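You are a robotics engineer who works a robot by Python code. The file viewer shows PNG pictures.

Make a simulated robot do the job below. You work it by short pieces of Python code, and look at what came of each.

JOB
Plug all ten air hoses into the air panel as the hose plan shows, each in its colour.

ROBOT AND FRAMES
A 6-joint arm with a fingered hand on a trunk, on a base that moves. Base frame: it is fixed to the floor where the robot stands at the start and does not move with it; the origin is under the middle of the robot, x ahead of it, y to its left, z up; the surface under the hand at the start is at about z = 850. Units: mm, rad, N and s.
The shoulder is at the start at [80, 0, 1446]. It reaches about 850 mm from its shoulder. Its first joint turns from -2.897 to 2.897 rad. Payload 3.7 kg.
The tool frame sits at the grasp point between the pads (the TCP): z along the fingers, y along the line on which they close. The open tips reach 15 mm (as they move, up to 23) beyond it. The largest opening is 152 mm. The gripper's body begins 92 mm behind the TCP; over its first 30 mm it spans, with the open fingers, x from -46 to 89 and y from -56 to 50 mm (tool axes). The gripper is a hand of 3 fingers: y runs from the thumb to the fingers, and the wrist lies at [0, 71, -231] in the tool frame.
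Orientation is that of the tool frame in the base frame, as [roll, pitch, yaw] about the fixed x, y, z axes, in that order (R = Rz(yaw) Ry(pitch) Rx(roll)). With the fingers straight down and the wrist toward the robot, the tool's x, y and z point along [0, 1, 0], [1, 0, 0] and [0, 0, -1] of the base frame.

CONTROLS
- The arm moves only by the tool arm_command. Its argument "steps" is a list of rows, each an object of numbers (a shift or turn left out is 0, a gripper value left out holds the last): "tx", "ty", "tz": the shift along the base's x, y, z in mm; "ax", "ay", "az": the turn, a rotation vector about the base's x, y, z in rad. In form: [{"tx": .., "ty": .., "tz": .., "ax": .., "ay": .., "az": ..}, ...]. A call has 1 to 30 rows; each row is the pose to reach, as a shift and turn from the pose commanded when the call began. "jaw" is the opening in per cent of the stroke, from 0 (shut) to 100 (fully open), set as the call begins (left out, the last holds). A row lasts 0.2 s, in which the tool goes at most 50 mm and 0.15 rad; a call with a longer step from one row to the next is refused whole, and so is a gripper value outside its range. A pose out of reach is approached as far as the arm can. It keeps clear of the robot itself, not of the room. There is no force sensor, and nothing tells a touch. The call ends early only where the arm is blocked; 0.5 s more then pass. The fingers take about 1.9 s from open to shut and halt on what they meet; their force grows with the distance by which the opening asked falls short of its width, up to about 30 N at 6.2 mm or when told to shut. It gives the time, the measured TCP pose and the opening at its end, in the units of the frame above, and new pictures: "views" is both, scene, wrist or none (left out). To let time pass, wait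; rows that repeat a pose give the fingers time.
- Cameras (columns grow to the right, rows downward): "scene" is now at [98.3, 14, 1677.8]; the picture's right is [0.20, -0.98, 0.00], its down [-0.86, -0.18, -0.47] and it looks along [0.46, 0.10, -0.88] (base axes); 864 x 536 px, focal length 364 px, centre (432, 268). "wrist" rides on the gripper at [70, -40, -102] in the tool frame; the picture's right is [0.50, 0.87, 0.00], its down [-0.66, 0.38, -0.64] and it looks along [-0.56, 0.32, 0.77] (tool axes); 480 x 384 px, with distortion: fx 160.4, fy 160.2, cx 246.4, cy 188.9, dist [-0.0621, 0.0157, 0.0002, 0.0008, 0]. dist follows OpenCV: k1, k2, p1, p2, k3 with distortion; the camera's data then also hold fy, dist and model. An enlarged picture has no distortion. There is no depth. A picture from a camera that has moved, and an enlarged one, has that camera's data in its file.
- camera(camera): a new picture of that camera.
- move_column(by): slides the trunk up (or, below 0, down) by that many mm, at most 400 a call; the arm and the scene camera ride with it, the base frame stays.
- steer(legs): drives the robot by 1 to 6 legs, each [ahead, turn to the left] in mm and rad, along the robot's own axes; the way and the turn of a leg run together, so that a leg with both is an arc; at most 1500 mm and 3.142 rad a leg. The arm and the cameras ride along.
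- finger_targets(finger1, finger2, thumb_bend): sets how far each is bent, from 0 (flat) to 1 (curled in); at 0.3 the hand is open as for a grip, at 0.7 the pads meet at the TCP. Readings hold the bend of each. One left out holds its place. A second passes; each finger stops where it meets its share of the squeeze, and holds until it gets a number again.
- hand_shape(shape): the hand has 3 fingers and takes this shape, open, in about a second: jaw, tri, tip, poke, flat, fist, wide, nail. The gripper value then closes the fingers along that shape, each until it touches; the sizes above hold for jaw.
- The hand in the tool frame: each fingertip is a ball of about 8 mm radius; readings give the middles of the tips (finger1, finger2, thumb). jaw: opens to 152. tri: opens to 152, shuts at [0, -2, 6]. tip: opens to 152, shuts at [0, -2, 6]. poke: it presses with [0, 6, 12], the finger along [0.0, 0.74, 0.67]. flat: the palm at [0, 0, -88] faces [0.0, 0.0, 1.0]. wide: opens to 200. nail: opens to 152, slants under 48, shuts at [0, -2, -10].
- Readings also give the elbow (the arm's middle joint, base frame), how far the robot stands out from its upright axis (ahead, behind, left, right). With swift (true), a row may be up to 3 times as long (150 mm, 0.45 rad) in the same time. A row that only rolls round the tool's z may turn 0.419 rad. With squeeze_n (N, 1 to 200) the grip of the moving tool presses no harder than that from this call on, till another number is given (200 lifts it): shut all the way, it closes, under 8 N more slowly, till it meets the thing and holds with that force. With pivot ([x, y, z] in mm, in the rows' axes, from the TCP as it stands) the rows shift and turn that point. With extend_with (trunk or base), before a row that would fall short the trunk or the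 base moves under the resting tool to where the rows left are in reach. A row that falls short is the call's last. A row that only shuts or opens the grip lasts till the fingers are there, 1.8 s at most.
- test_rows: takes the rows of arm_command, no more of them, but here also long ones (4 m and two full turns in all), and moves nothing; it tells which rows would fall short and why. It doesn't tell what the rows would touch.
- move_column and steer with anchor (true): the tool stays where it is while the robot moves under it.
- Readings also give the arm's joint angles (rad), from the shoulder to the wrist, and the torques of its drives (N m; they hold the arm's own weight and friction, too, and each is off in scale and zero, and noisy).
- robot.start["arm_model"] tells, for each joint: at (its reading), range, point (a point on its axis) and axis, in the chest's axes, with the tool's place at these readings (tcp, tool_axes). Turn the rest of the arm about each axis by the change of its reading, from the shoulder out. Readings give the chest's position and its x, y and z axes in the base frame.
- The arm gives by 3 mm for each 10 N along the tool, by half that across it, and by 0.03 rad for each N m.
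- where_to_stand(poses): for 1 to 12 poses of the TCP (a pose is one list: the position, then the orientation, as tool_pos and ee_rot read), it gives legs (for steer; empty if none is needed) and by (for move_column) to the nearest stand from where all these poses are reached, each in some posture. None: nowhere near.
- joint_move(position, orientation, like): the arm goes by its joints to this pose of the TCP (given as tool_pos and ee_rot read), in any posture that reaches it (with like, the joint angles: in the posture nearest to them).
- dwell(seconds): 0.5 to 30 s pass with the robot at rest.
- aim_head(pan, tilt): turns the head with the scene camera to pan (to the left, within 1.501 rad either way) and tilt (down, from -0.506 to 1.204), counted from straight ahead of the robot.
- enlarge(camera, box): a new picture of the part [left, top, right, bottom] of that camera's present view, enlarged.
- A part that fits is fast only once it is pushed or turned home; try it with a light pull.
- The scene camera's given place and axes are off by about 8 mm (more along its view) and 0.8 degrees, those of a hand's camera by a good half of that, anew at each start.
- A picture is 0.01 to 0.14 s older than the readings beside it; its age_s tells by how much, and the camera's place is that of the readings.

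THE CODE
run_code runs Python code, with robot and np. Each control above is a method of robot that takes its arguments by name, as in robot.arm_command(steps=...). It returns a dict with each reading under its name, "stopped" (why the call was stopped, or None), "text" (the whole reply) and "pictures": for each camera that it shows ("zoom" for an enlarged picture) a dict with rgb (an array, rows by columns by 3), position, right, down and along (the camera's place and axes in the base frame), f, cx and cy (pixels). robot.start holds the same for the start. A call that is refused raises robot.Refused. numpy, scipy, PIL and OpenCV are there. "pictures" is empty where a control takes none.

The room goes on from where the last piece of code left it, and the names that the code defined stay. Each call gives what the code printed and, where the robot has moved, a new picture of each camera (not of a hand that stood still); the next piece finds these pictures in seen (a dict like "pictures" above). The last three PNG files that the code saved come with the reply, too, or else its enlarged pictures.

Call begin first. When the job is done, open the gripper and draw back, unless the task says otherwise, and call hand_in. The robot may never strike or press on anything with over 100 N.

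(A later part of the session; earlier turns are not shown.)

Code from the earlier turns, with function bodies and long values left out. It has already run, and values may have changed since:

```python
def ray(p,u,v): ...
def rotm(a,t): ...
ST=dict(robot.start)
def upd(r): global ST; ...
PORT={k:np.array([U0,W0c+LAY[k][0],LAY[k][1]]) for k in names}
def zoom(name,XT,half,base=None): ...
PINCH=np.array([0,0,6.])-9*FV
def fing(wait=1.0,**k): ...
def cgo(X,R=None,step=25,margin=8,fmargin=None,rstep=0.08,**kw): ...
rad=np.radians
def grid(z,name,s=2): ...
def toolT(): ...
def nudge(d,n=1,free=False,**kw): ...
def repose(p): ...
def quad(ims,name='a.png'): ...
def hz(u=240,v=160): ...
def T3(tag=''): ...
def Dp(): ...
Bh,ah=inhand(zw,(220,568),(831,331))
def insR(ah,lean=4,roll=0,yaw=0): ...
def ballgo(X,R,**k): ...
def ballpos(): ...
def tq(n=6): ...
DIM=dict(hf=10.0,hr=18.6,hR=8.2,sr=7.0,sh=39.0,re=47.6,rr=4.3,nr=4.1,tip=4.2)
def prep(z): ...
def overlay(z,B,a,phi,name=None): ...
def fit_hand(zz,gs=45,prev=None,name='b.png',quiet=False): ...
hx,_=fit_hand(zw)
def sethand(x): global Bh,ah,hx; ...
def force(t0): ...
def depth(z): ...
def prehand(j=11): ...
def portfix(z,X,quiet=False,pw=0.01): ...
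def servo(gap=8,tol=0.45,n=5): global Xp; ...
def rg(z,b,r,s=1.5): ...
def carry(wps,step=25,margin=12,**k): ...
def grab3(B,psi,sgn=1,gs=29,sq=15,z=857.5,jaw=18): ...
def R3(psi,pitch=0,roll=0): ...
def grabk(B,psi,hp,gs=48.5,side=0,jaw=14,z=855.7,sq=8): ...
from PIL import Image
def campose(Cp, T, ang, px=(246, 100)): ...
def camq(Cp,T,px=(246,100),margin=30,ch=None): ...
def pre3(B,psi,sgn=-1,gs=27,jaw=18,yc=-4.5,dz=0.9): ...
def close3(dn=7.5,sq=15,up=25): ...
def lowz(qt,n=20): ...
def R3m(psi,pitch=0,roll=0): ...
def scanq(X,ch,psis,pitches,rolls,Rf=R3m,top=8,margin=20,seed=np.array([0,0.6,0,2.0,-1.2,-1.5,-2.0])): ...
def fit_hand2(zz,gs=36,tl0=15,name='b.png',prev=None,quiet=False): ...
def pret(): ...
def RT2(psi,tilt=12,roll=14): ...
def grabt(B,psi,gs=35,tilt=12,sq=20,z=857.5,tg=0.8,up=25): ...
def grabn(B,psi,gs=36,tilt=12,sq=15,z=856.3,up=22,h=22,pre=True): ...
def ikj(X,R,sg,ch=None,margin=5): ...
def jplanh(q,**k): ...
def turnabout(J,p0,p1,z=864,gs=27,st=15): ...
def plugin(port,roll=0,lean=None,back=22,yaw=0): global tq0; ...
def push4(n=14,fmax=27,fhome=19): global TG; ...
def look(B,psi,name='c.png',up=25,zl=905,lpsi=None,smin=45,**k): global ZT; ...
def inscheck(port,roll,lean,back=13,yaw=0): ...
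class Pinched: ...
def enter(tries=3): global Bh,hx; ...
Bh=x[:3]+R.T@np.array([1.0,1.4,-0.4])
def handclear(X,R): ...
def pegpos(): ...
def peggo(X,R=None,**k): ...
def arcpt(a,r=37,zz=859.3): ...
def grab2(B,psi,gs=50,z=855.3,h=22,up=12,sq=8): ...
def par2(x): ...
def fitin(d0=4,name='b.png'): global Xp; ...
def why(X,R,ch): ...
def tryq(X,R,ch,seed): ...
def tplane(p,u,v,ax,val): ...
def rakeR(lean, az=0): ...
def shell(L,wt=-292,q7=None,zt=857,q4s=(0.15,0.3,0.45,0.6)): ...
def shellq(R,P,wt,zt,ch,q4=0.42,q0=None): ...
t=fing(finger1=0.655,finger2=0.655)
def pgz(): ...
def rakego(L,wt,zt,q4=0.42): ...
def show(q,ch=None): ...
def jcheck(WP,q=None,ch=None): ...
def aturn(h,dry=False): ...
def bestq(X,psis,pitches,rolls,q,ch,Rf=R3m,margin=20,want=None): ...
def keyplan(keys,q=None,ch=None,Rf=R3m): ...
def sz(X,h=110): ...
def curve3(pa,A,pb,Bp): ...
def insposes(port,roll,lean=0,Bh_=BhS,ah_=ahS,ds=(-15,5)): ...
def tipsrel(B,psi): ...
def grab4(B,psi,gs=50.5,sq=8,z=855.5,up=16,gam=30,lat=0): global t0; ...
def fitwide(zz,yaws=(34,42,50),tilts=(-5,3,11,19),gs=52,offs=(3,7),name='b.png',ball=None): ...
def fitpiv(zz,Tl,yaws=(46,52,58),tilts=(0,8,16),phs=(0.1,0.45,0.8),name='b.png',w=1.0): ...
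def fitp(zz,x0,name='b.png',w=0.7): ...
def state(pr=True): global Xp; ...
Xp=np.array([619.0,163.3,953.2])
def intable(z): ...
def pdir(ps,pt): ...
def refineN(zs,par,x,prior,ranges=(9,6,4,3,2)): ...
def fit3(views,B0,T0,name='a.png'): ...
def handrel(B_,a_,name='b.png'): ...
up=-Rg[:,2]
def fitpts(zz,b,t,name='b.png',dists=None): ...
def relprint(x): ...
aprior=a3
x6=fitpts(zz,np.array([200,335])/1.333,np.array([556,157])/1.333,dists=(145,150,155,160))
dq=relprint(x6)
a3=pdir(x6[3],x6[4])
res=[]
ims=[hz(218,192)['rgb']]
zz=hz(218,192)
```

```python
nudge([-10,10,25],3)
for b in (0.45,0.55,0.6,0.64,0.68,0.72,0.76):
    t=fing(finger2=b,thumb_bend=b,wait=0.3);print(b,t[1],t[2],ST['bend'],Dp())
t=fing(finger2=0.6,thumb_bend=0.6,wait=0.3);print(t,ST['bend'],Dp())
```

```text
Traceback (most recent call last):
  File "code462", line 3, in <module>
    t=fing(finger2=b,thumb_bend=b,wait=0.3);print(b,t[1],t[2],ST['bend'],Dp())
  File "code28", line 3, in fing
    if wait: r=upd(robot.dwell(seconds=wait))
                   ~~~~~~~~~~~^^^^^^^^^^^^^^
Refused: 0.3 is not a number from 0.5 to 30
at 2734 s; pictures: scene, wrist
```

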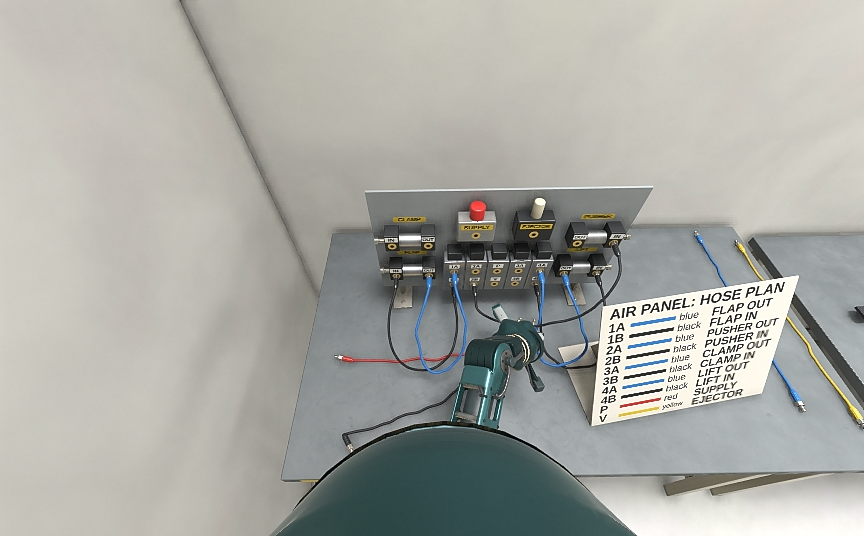

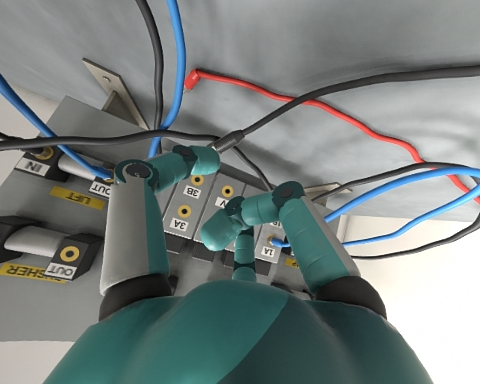

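```python
ims=[]
for b in (0.45,0.55,0.6,0.64,0.68,0.72,0.76):
    t=fing(finger2=b,thumb_bend=b,wait=0);print(b,t[1],t[2],ST['bend'],Dp())
    if b in (0.6,0.64,0.68,0.72): ims.append(hz(225,185)['rgb'])
t=fing(finger2=0.6,thumb_bend=0.6,wait=0);print(t,ST['bend'],Dp());quad(ims)
```

```text
0.45 [-48.3  27.7   6. ] [ -0.6 -42.8  -1.4] [1.0, 0.45, 0.41] 85.4
0.55 [-31.9  18.4   6.1] [  0.8 -25.9  -3.7] [1.0, 0.55, 0.56] 55.9
0.6 [-23.8  14.7   5.6] [  0.1 -18.1  -2.2] [1.0, 0.6, 0.61] 41.3
0.64 [-17.2  10.2   5.7] [  0.4 -11.8  -1.7] [1.0, 0.64, 0.65] 29.1
0.68 [-10.4   5.5   6. ] [ 0.3 -5.2  0. ] [1.0, 0.68, 0.69] 16.3
0.72 [-8.9  4.8  5.8] [-0.2 -2.4 -0.8] [1.0, 0.69, 0.7] 13.1
0.76 [-9.9  6.3  6.1] [-0.4 -0.3 -0.1] [1.0, 0.69, 0.72] 13.1
[[-19.2 -11.2 -47.3]
 [-24.1  13.1   6. ]
 [ -0.2 -20.2   0.3]] [1.0, 0.61, 0.61] 41.4
at 2742 s; pictures: scene, wrist, a.png
```

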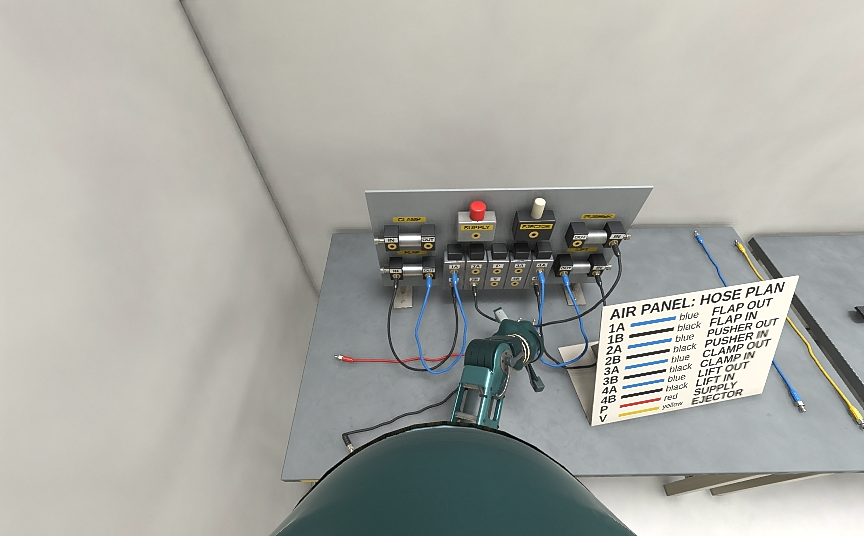

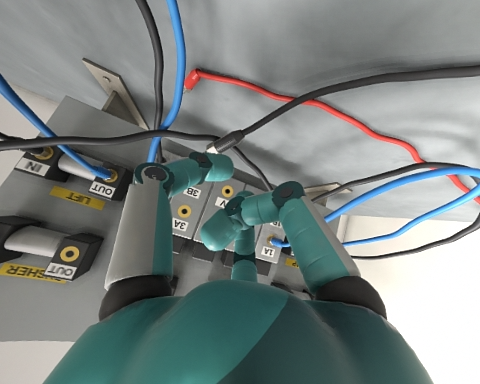

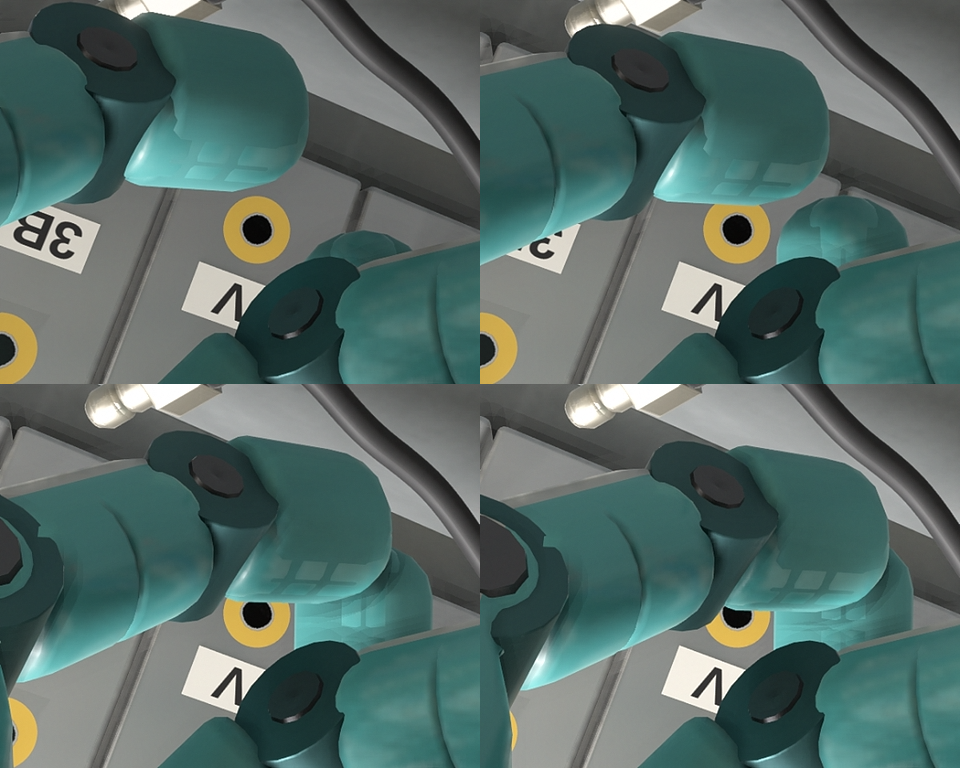

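```python
def frame2(a,b):
    a=a/np.linalg.norm(a);b=b-a*(a@b);b/=np.linalg.norm(b);return np.array([a,b,np.cross(a,b)]).T
x7=fit3([repose(zoom('wrist',x6[:3]-22*a3,45))],x6[:3],x6[:3]-47.7*a3,'a.png');a3=pdir(x7[3],x7[4])
t=fing(finger2=0.61,thumb_bend=0.61,wait=0);print(t)
MP=np.array([-7.8,-0.5,1.5]);St=np.array([-16.4,20,7.3]);ft=np.array([-0.773,-0.634,0])
lat=np.cross([0,0,1.],a3);lat/=np.linalg.norm(lat);Sw=rotm(a3,rad(18))@lat
Rg=frame2(a3,Sw)@frame2(ft,St).T;up=-Rg[:,2]
G=x7[:3]-37*a3+Rg@(PINCH-MP)
cgo(G+30*up,Rg,step=10,margin=8,rstep=0.06);cgo(G+16*up,Rg,step=7,margin=8);print(np.round(ST['joint angles'],2))
zz=repose(hz(218,185));x=fit3([zz],x7[:3],x7[:3]-47.7*a3,'b.png');relprint(x)
```

```text
fit3 [525.9 161.4 943.7] [-42.5  35.2] 46
[[-19.2 -11.2 -47.3]
 [-21.7  12.7   6.1]
 [  0.3 -17.5  -1.1]]
[ 0.5  -0.03  0.    1.6  -0.37 -0.57 -1.69]
fit3 [532.1 162.  943.7] [-61.2  37.9] 25
in hand: gs 31.3 lat 11.9 z 25.6 yaw 49.5 tilt -11.5
at 2745 s; pictures: scene, wrist, a.png, b.png
```

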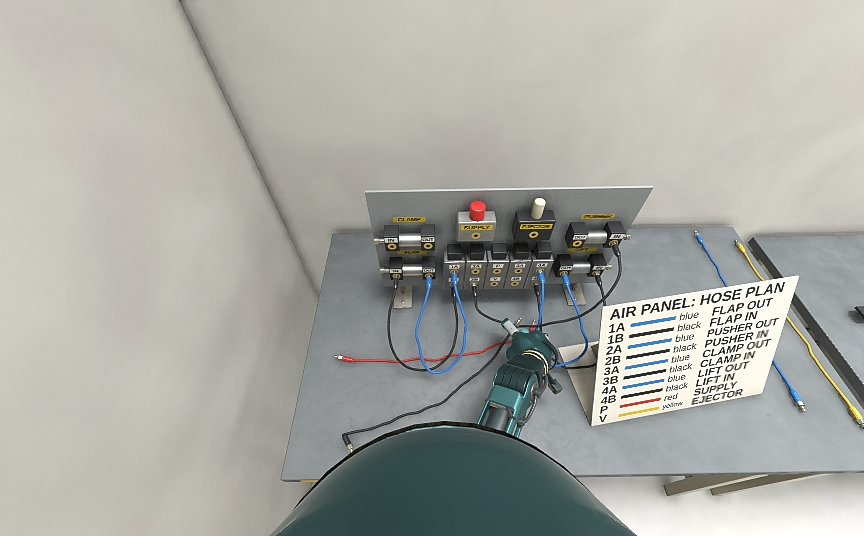

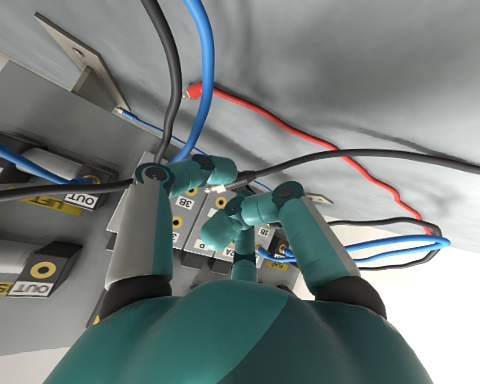

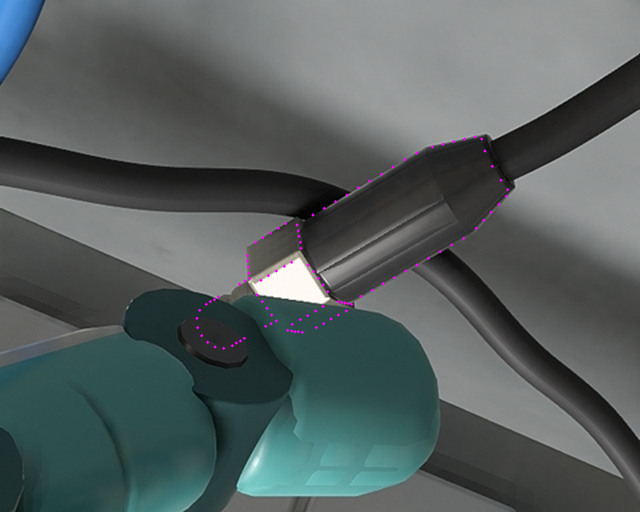

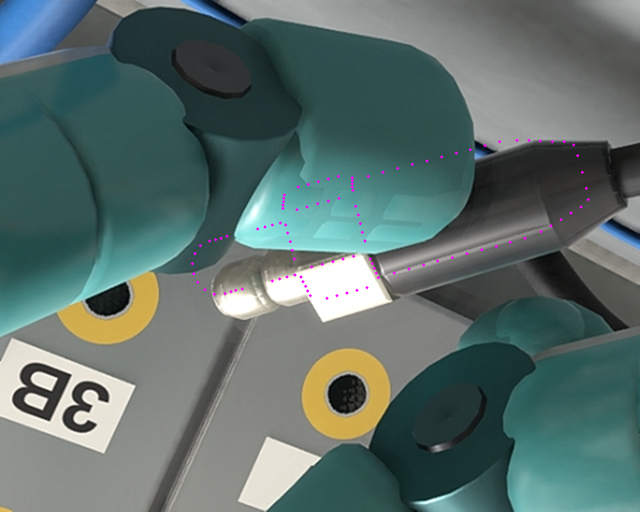

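```python
aprior=a3;x8=fitpts(zz,np.array([238,288])/1.333,np.array([617,174])/1.333,dists=(150,156,162,168));dq=relprint(x8);print(dq,dq@up)
```

```text
fit [522.  163.2 945.7] [-43.1  36.2] 46
in hand: gs 31.0 lat 2.9 z 11.4 yaw 39.2 tilt -1.1
[ 8.713  1.475 -7.294] -11.431694635772265
at 2745 s; pictures: b.png
```

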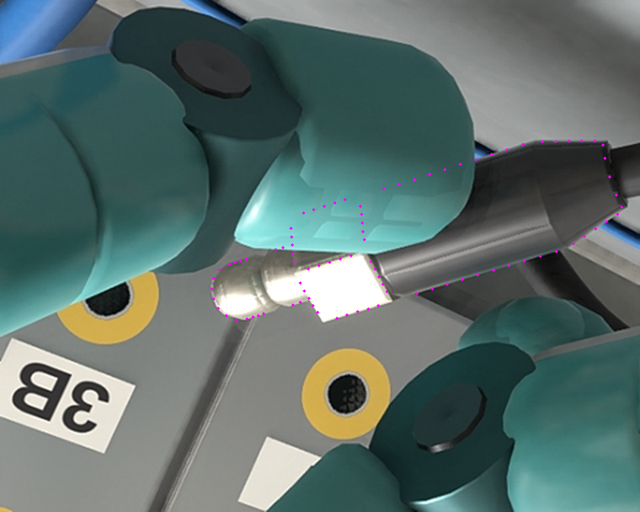

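```python
nudge(dq-2.5*up-3*a3,4);ims=[hz(218,192)['rgb']]
t=fing(finger2=0.64,thumb_bend=0.64,wait=0);T3(Dp());ims.append(hz(218,192)['rgb'])
t=fing(finger2=0.69,thumb_bend=0.69,wait=0);T3(Dp());ims.append(hz(218,192)['rgb'])
nudge([-5,5,20],3);T3(Dp());zz=hz(218,192);ims.append(zz['rgb']);quad(ims)
```

```text
28.6 2746.8 34.7 [1.0, 0.64, 0.65] [[-19.2, -11.2, -47.3], [-16.4, 9.8, 5.8], [-0.4, -12.8, -1.5]]
25.6 2747.9 34.0 [1.0, 0.61, 0.75] [[-19.2, -11.2, -47.3], [-18.8, 11.1, 10.7], [-0.1, 2.8, -4.7]]
25.3 2749.0 33.8 [1.0, 0.62, 0.71] [[-19.2, -11.2, -47.3], [-18.3, 9.6, 10.6], [0.0, 0.4, -4.2]]
at 2749 s; pictures: scene, wrist, a.png
```

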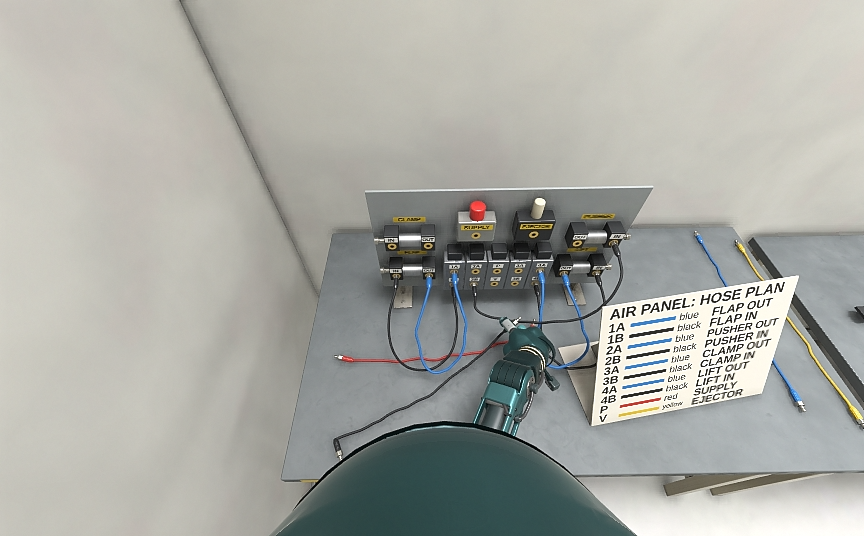

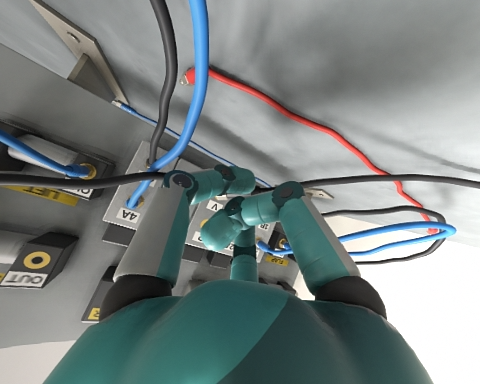

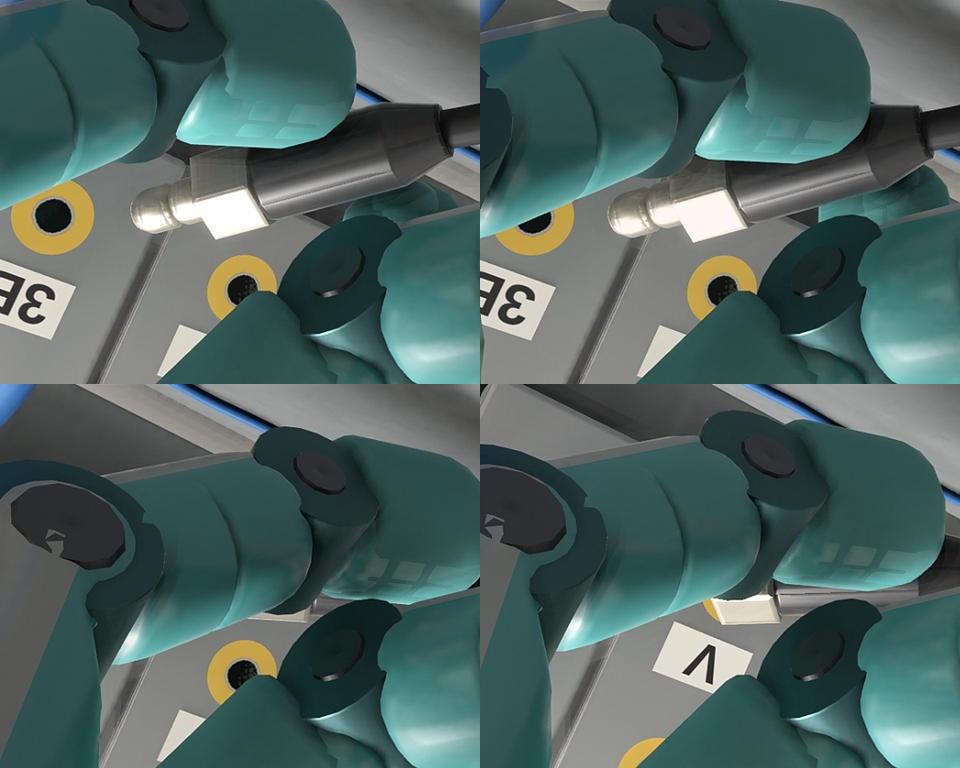

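```python
nudge([-30,-5,5],4);T3(Dp());zs=zoom('scene',np.array([470,210,920.]),80);grid(zs,'b.png',1)
```

```text
25.3 2750.1 33.8 [1.0, 0.62, 0.71] [[-19.2, -11.2, -47.3], [-18.3, 9.6, 10.6], [0.0, 0.4, -4.2]]
at 2750 s; pictures: scene, wrist, b.png
```

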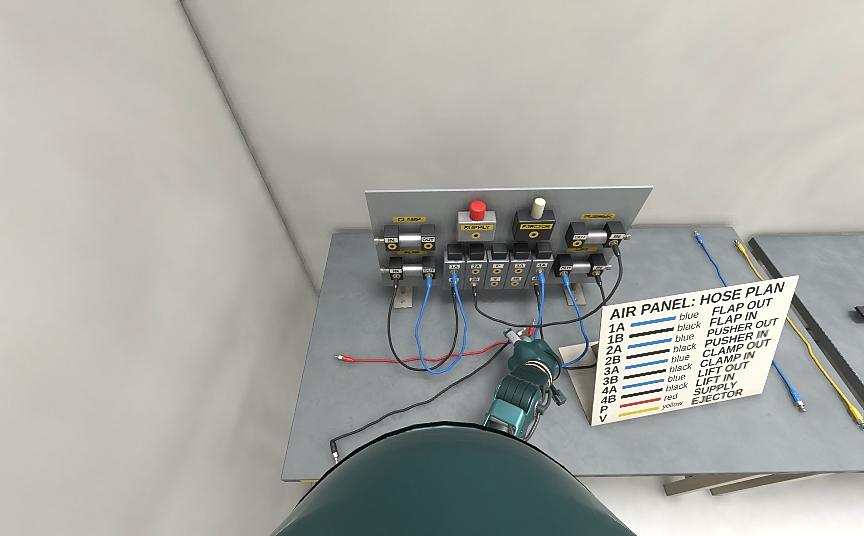

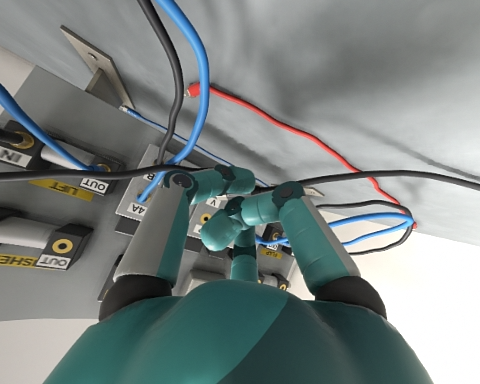

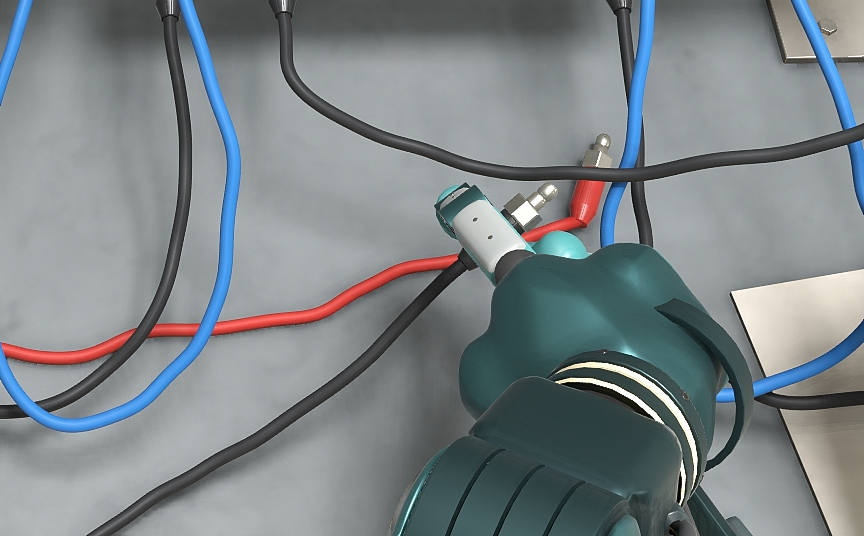

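```python
MP=np.array([-9.1,5,3.2]);St=np.array([-18.3,9.2,14.8]);ft=np.array([-0.773,-0.634,0])
def Rput(ps,pt=0,ro=0):
    a=pdir(rad(ps),rad(pt));lat=np.cross([0,0,1.],a);lat/=np.linalg.norm(lat);return frame2(a,rotm(a,rad(ro))@lat)@frame2(ft,St).T
for X,ps,pt,ro in (((420,190,950),-50,22,-5),((365,175,915),-60,8,-5),((345,160,875),-66,0,-5),((345,160,861.5),-66,0,-5)):
    R=Rput(ps,pt,ro);cgo(np.array(X,float)+R@(PINCH-MP),R,step=12,margin=8,fmargin=-2,rstep=0.06)
T3(Dp());print(np.round(ST['joint angles'],2))
fing(finger2=0.58,thumb_bend=0.6,wait=0.5);nudge([0,0,35],3)
```

```text
Traceback (most recent call last):
  File "code468", line 5, in <module>
    R=Rput(ps,pt,ro);cgo(np.array(X,float)+R@(PINCH-MP),R,step=12,margin=8,fmargin=-2,rstep=0.06)
                     ~~~^^^^^^^^^^^^^^^^^^^^^^^^^^^^^^^^^^^^^^^^^^^^^^^^^^^^^^^^^^^^^^^^^^^^^^^^^
  File "code30", line 28, in cgo
    c=pathclear(qs);assert c[0]>(margin if fmargin is None else fmargin),('finger too near',c)
                           ^^^^^^^^^^^^^^^^^^^^^^^^^^^^^^^^^^^^^^^^^^^^^
AssertionError: ('finger too near', (-5.2, 'table', 33))
at 2755 s; pictures: scene, wrist
```

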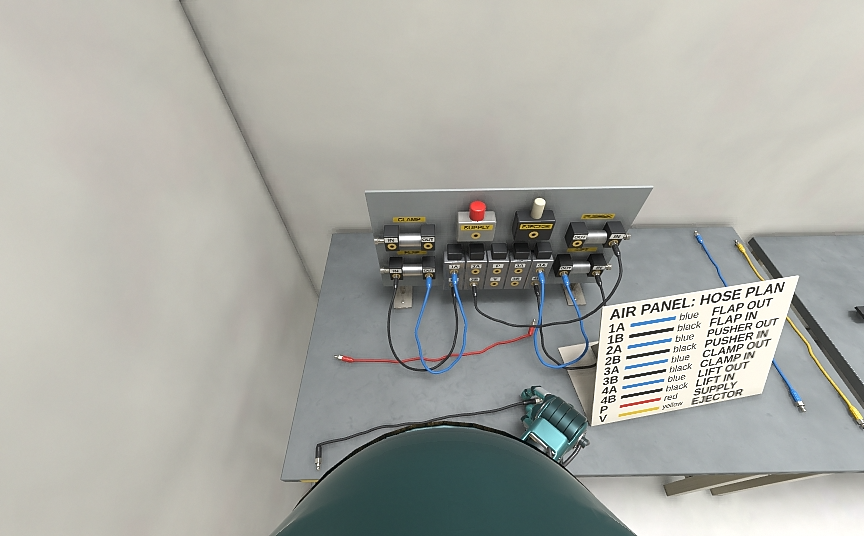

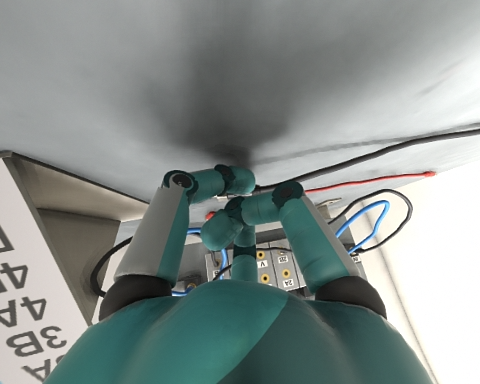

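```python
R=Rput(-66,0,-22);cgo(np.array([345,160,872.])+R@(PINCH-MP),R,step=8,margin=8,fmargin=0,rstep=0.06)
cgo(np.array([345,160,864.5])+R@(PINCH-MP),R,step=4,margin=8,fmargin=-1);T3(Dp())
fing(finger2=0.58,thumb_bend=0.64,wait=0.5);T3(Dp());nudge([0,0,35],3);prehand(16)
zk=repose(zoom('wrist',np.array([350,150,856.]),70));grid(zk,'c.png',1.5)
```

```text
25.3 2756.8 33.8 [1.0, 0.62, 0.71] [[-19.2, -11.2, -47.3], [-18.3, 9.6, 10.6], [0.0, 0.4, -4.2]]
41.4 2758.5 34.7 [1.0, 0.57, 0.65] [[-19.2, -11.2, -47.3], [-29.1, 16.9, 5.2], [-0.1, -11.6, -2.5]]
34.9 2763.4 28.2 [1.0, 0.7, 0.55] [[-18.9, -11.1, -46.7], [-18.5, 10.0, -10.1], [-0.3, -19.7, -9.0]]
at 2763 s; pictures: scene, wrist, c.png
```

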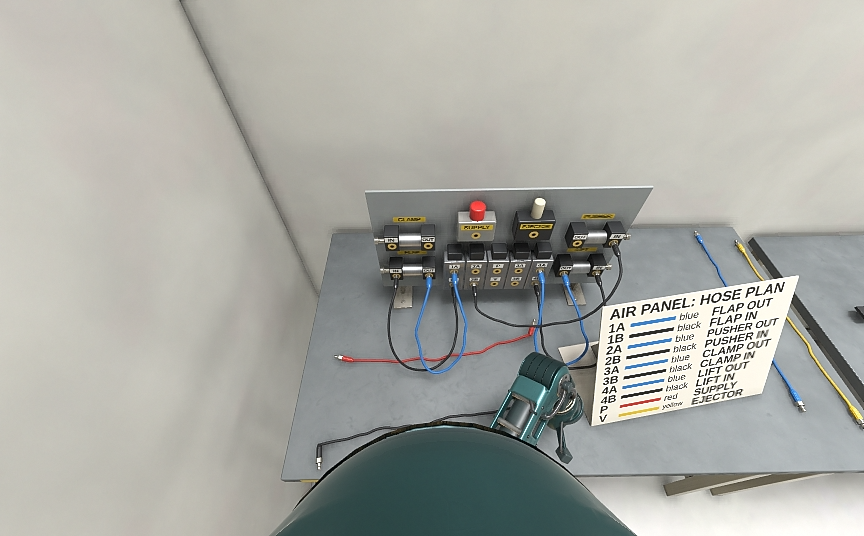

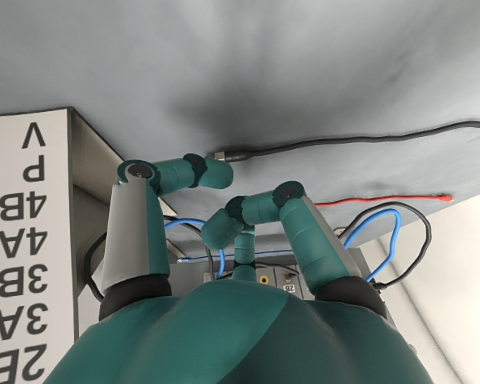

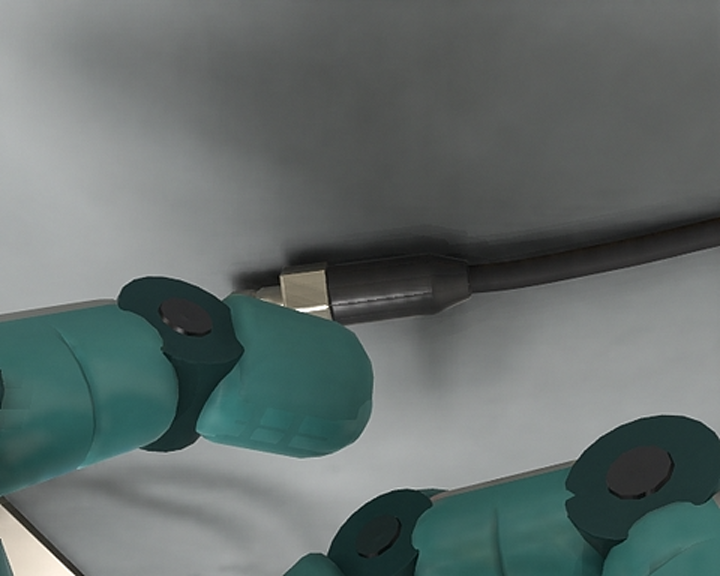

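```python
B,psi=rg(zk,(243,303),(470,278));B,psi=look(B,psi,up=10)
prehand(14);s=grabn(B,psi,gs=39.5,tilt=0,sq=15,z=856.5,up=22,h=25,pre=False);print(Dp())
```

```text
rough [349.6 124.8 856.6] -82.0 47.2
table fit [351.9 124.5 856.7] psi -80.3 pitch -0.2 score 67
33.9 2769.2 27.6 [1.0, 0.7, 0.56] [[-19.8, -11.4, -47.5], [-16.7, 9.9, -9.0], [0.5, -19.3, -9.6]]
dz [0.1 0.3 0.8]
26.0 2772.6 6.5 [0.84, 0.72, 0.59] [[-6.0, -2.8, -20.1], [-14.6, 8.0, -10.1], [-0.1, -13.6, -9.6]]
23.6 2773.5 1.6 [0.86, 0.72, 0.94] [[-10.2, -5.4, -23.8], [-13.0, 8.0, -10.4], [-0.1, -11.7, -10.8]]
23.6 2776.3 25.1 [1.0, 0.72, 0.94] [[-19.4, -10.8, -46.6], [-13.0, 8.0, -10.4], [-0.1, -11.7, -10.8]]
hand fit [-39.7 -24.   -7.8] yaw 33.5 tilt -2.1 gs 39.7 off [-0.1 -0.2  4.3] score 56
23.6
at 2776 s; pictures: scene, wrist, c.png, a.png, b.png
```

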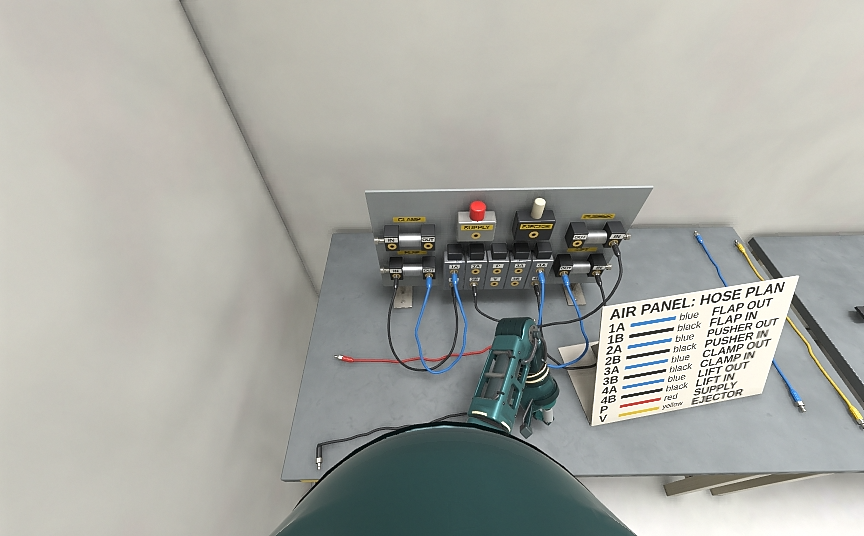

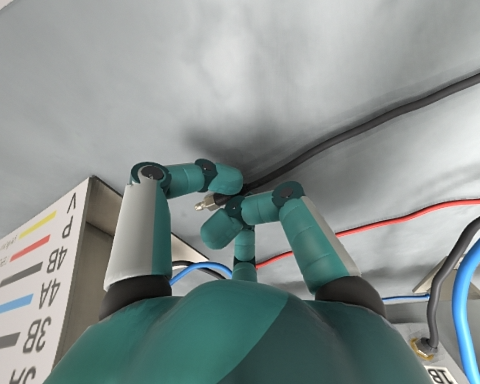

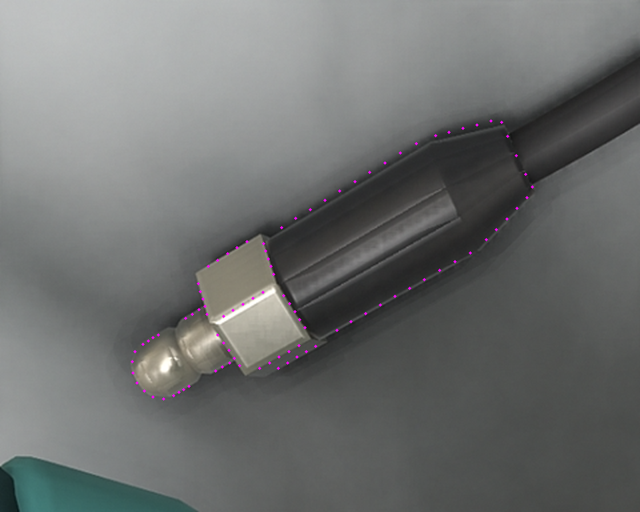

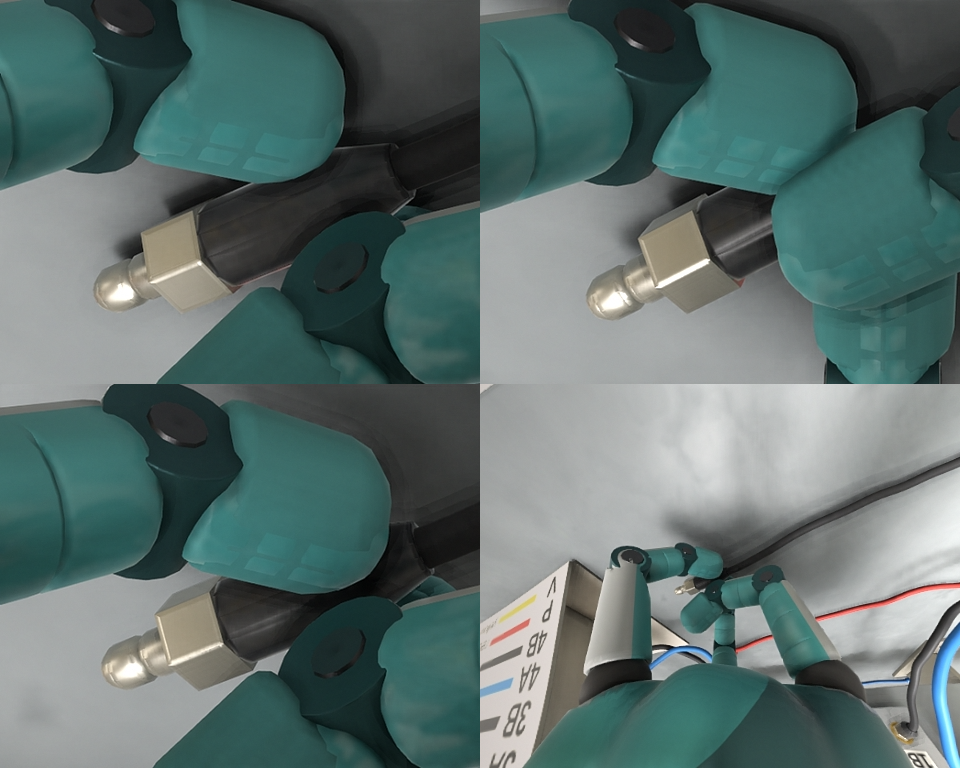

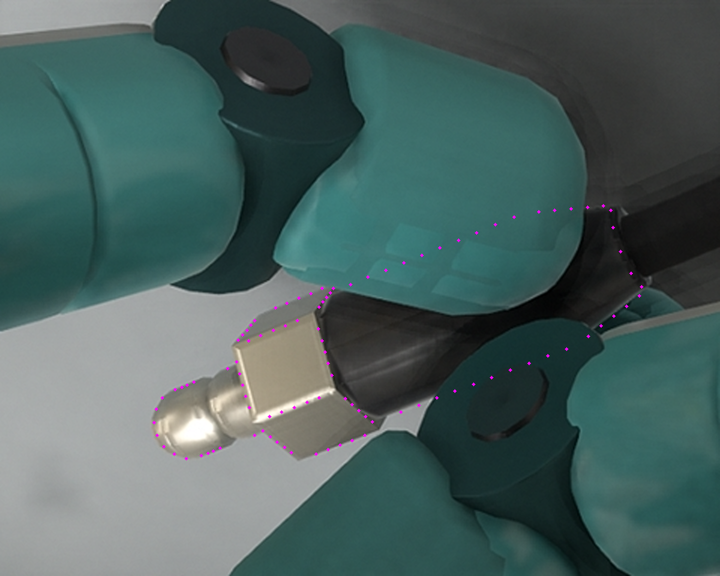

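```python
carry([((355,190,960),-60,0,0),((405,212,1022),-32,0,-12),((490,212,1025),-10,0,-27)],margin=8)
T3(Dp());s=fit_hand2(hz(218,192),39,0,prev=hx)
Ri=insR(ah,3,-30,0);ballgo([588,192,1000],Ri,step=15,margin=3,fmargin=0)
x,s=fit_hand(hz(218,192),prev=hx);sethand(x);Ri=insR(ah,3,-30,0)
ballgo([600,172,966],Ri,step=8,margin=0,fmargin=0);s=fit_hand2(hz(218,192),39,0,prev=hx);print(toolT()[1]@ah,Dp())
```

```text
[([355.0, 190.0, 960.0], -60, 0, 0, 0.06), ([405.0, 212.0, 1022.0], -32, 0, -12, 0.08), ([490.0, 212.0, 1025.0], -10, 0, -27, 0.3)] [-0.01  0.37  0.    1.48 -1.09 -1.53 -2.15]
23.6 2780.3 25.1 [1.0, 0.72, 0.94] [[-19.4, -10.8, -46.6], [-13.0, 8.0, -10.4], [-0.1, -11.7, -10.8]]
hand fit [-39.2 -24.8  -9.5] yaw 35.3 tilt -5.1 gs 39.7 off [-0.5 -0.1  4.6] score 55
hand fit [-37.9 -25.1 -10.3] yaw 35.5 tilt -4.1 gs 38.9 off [ 0.3 -0.7  3.1] score 42
hand fit [-38.2 -25.2  -9.8] yaw 35.7 tilt -3.8 gs 39.1 off [ 0.1 -0.5  3.4] score 53
[0.993 0.056 0.105] 23.6
at 2784 s; pictures: scene, wrist, b.png
```

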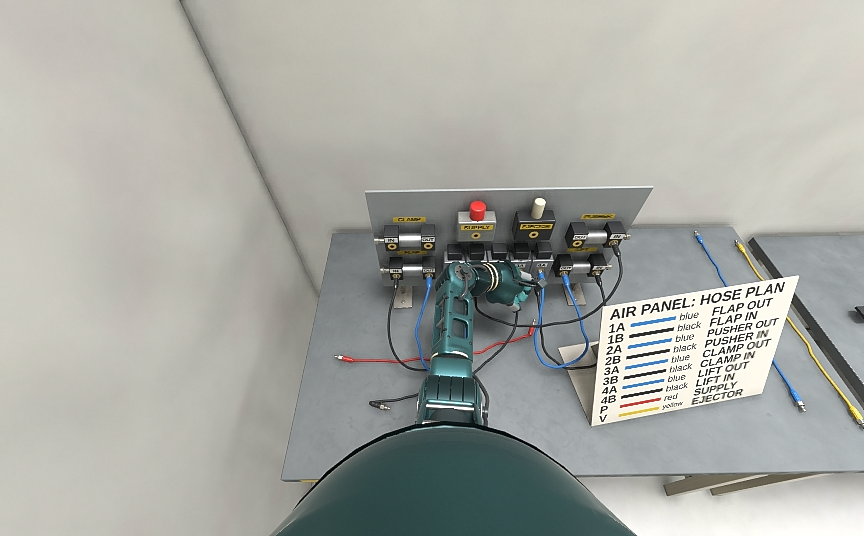

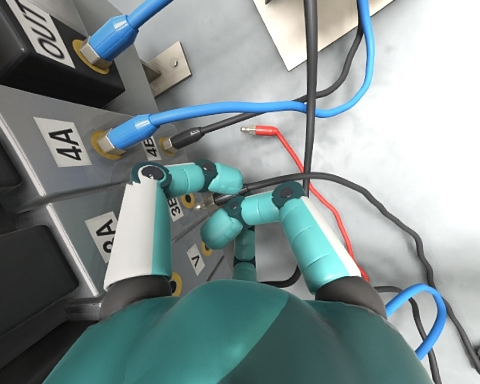

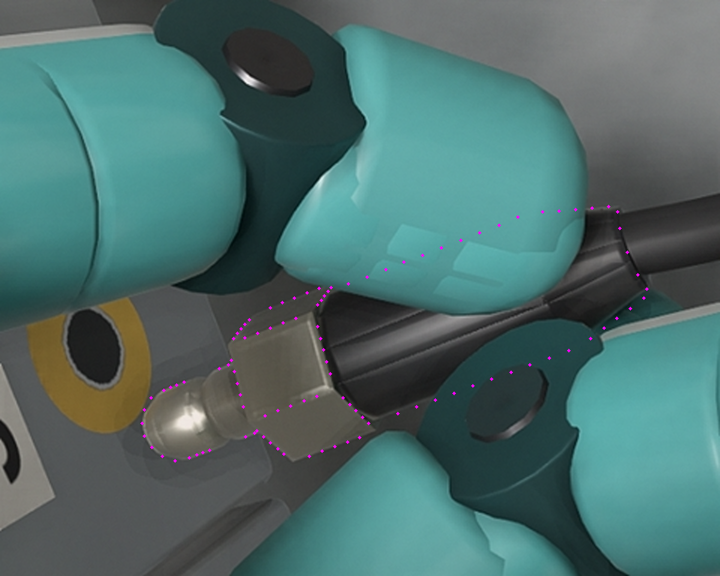

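```python
def lineup2(port,lean=1,roll=0,yaw=0,back=13,margin=-12):
    global Ri,Xp
    Ri=insR(ah,lean,roll,yaw);ballgo(PORT[port]+[-back,0,0],Ri,step=8,margin=margin,fmargin=-25);upd(robot.dwell(seconds=0.5))
    z=hz(205,200);Xp=portfix(z,PORT[port]);assert Xp is not None and np.linalg.norm(Xp-PORT[port])<12
    x,s=fit_hand(hz(218,192),prev=hx);assert s>35,'fit';sethand(x);Ri=insR(ah,lean,roll,yaw)
    ballgo(Xp+[-8.5,0,0],Ri,step=4,margin=margin,fmargin=-25,free=False);print('dir',(toolT()[1]@ah).round(2))
lineup2('3B',lean=1,roll=-30,yaw=-2);tq0=tq(2);ok=servo();print(ok);x,s=fit_hand(hz(218,192),prev=hx)
```

```text
ring [618.2 162.9 951.8] 58
hand fit [-38.1 -25.2  -9.5] yaw 35.6 tilt -3.2 gs 39.1 off [ 0.2 -0.6  3.3] score 56
dir [1.   0.01 0.08]
servo err [ 0.8  0.2 -0.1]
True
hand fit [-38.1 -25.2  -9.4] yaw 35.8 tilt -3.1 gs 39.1 off [ 0.1 -0.5  3.3] score 51
at 2787 s; pictures: scene, wrist, b.png
```

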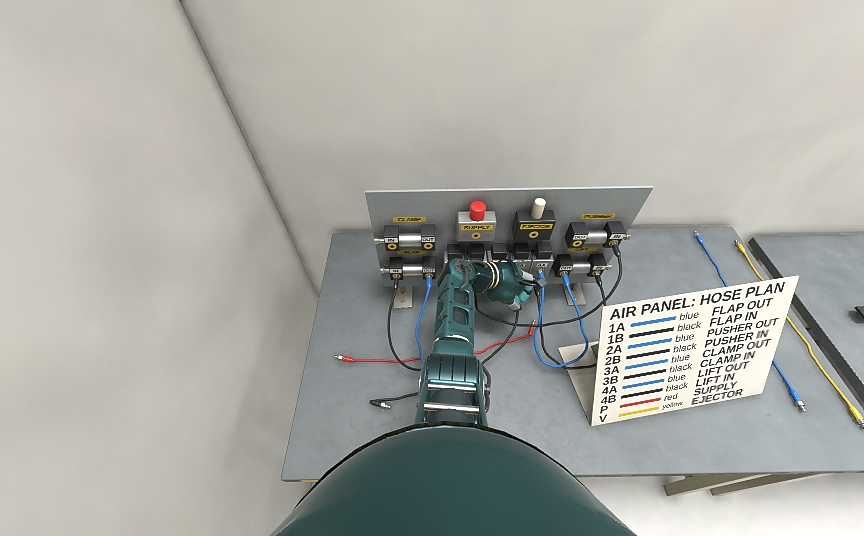

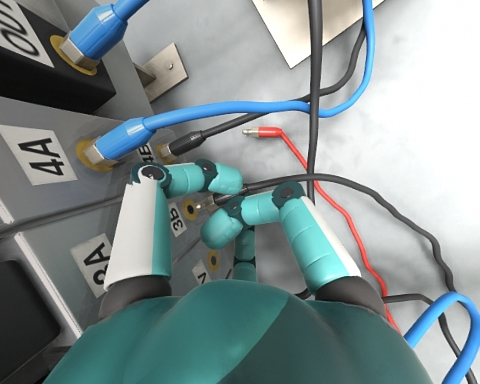

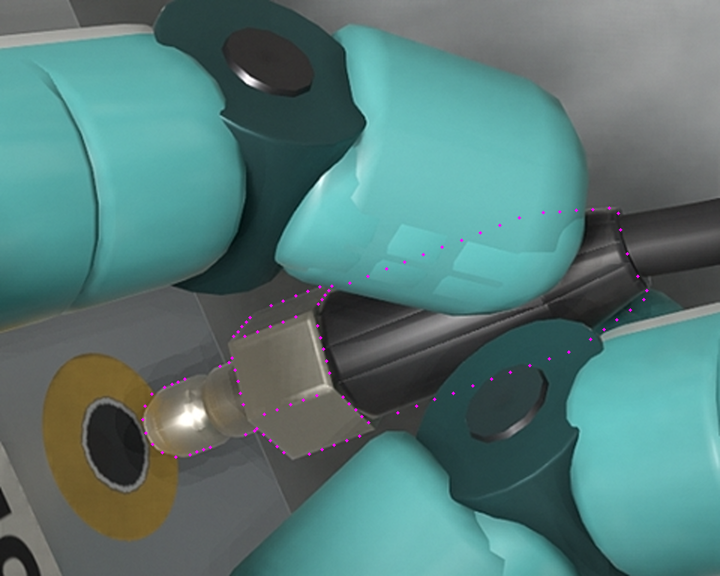

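```python
def enter2(dmax=4.2,fmax=8.5,n=14):
    ims=[];B0=Bh.copy();ok=False
    for i in range(n):
        nudge([1.5,0,0]);cmd=(ballpos()-Xp)[0];z=hz(205,200);r=depth(z);f=force(tq0);slip=0;s=0
        if cmd>-4:
            x,s=fit_hand(z,prev=hx,name=None,quiet=True);slip=(B0-x[:3])@ah if s>25 else 0;ims.append(z['rgb'])
        print('%.1f'%cmd,None if r is None else (r[0].tolist(),r[1]),'F',f.round(0),'slip %.1f s%.0f'%(slip,s),Dp())
        if r is not None and r[0][0]-max(slip,0)>dmax: ok=True;break
        if np.linalg.norm(f)>fmax or slip>3.5: break
    quad(ims[-4:]);return ok
ok=enter2()
```

```text
-7.3 ([-8.4, -0.3, -0.2], 66) F [ 1. -1.  1.] slip 0.0 s0 23.6
-5.8 ([-5.9, -0.3, 0.6], 59) F [-0.  0.  1.] slip 0.0 s0 23.6
-4.3 ([-5.0, -0.7, 0.3], 60) F [ 1. -1. -0.] slip 0.0 s0 23.6
-2.8 ([-3.5, -1.4, 0.7], 57) F [ 1. -0.  1.] slip 0.2 s52 23.6
-1.3 ([-2.2, -0.9, 0.5], 58) F [ 2.  0. -0.] slip -0.0 s48 23.6
0.2 ([-1.6, -0.9, 0.3], 58) F [ 4. -0. -0.] slip 0.2 s46 23.6
1.7 ([-1.0, -0.9, -0.3], 56) F [5. 1. 0.] slip 0.2 s45 23.6
3.2 ([-0.7, -0.7, -0.8], 56) F [ 7. -1. -1.] slip 0.6 s47 23.9
4.7 ([-0.4, -0.9, -1.0], 56) F [ 9. -1.  0.] slip 0.4 s45 23.7
at 2791 s; pictures: scene, wrist, a.png
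```

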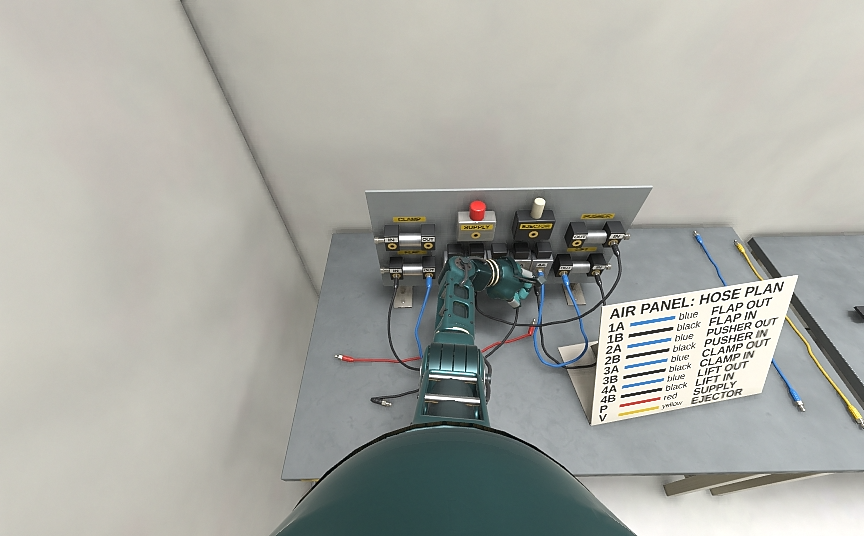

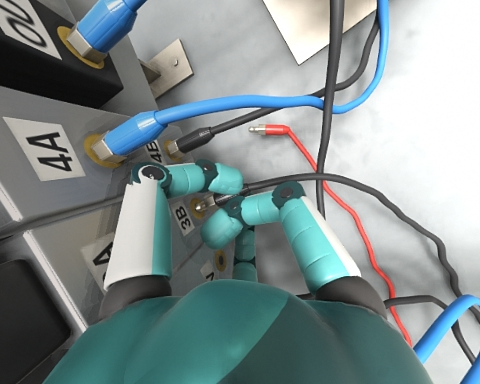

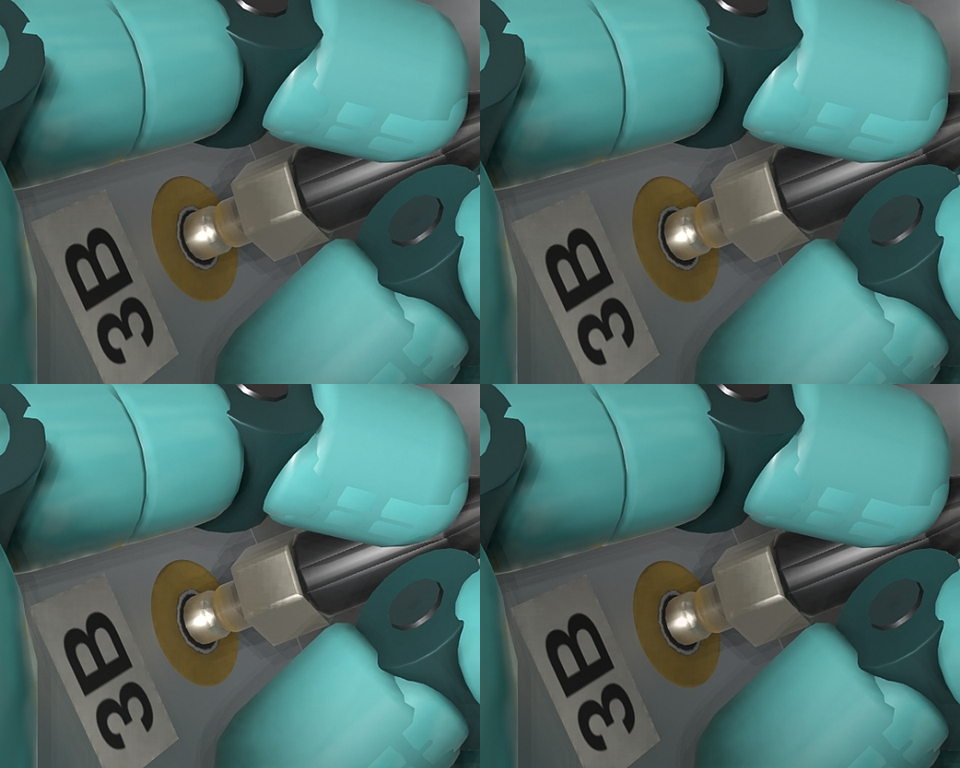

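```python
nudge([-2.5,0,0]);base=np.zeros(3);ims=[]
for off in ((0,1.2,0),(0,2.4,0),(0,1.2,1.5),(0,1.2,-1.5),(0,-1,-1),(0,-1,1)):
    off=np.array(off,float);nudge(off-base);base=off;z=hz(205,200);r=depth(z);f=force(tq0);ims.append(z['rgb']);print(off,(ballpos()-Xp).round(1),r,f.round(0))
    if r is not None and r[0][0]>0.6: break
quad(ims[-4:])
```

```text
[0.  1.2 0. ] [2.2 1.  0.1] (array([-0.4, -0.4, -0.6]), 51) [5. 3. 2.]
[0.  2.4 0. ] [2.2 2.2 0.1] (array([-0.4, -0.2, -0.7]), 47) [3. 4. 2.]
[0.  1.2 1.5] [2.2 1.  1.6] (array([-0.4,  0. , -0.6]), 51) [ 5. -0.  2.]
[ 0.   1.2 -1.5] [ 2.2  1.  -1.4] (array([-0.2, -0. , -1.1]), 50) [ 5.  0. -1.]
[ 0. -1. -1.] [ 2.2 -1.2 -0.9] (array([-0.3, -0.6, -0.8]), 54) [ 6. -3. -1.]
[ 0. -1.  1.] [ 2.2 -1.2  1.1] (array([-0.4, -0.8, -0.4]), 57) [ 5. -2.  2.]
at 2794 s; pictures: scene, wrist, a.png
```

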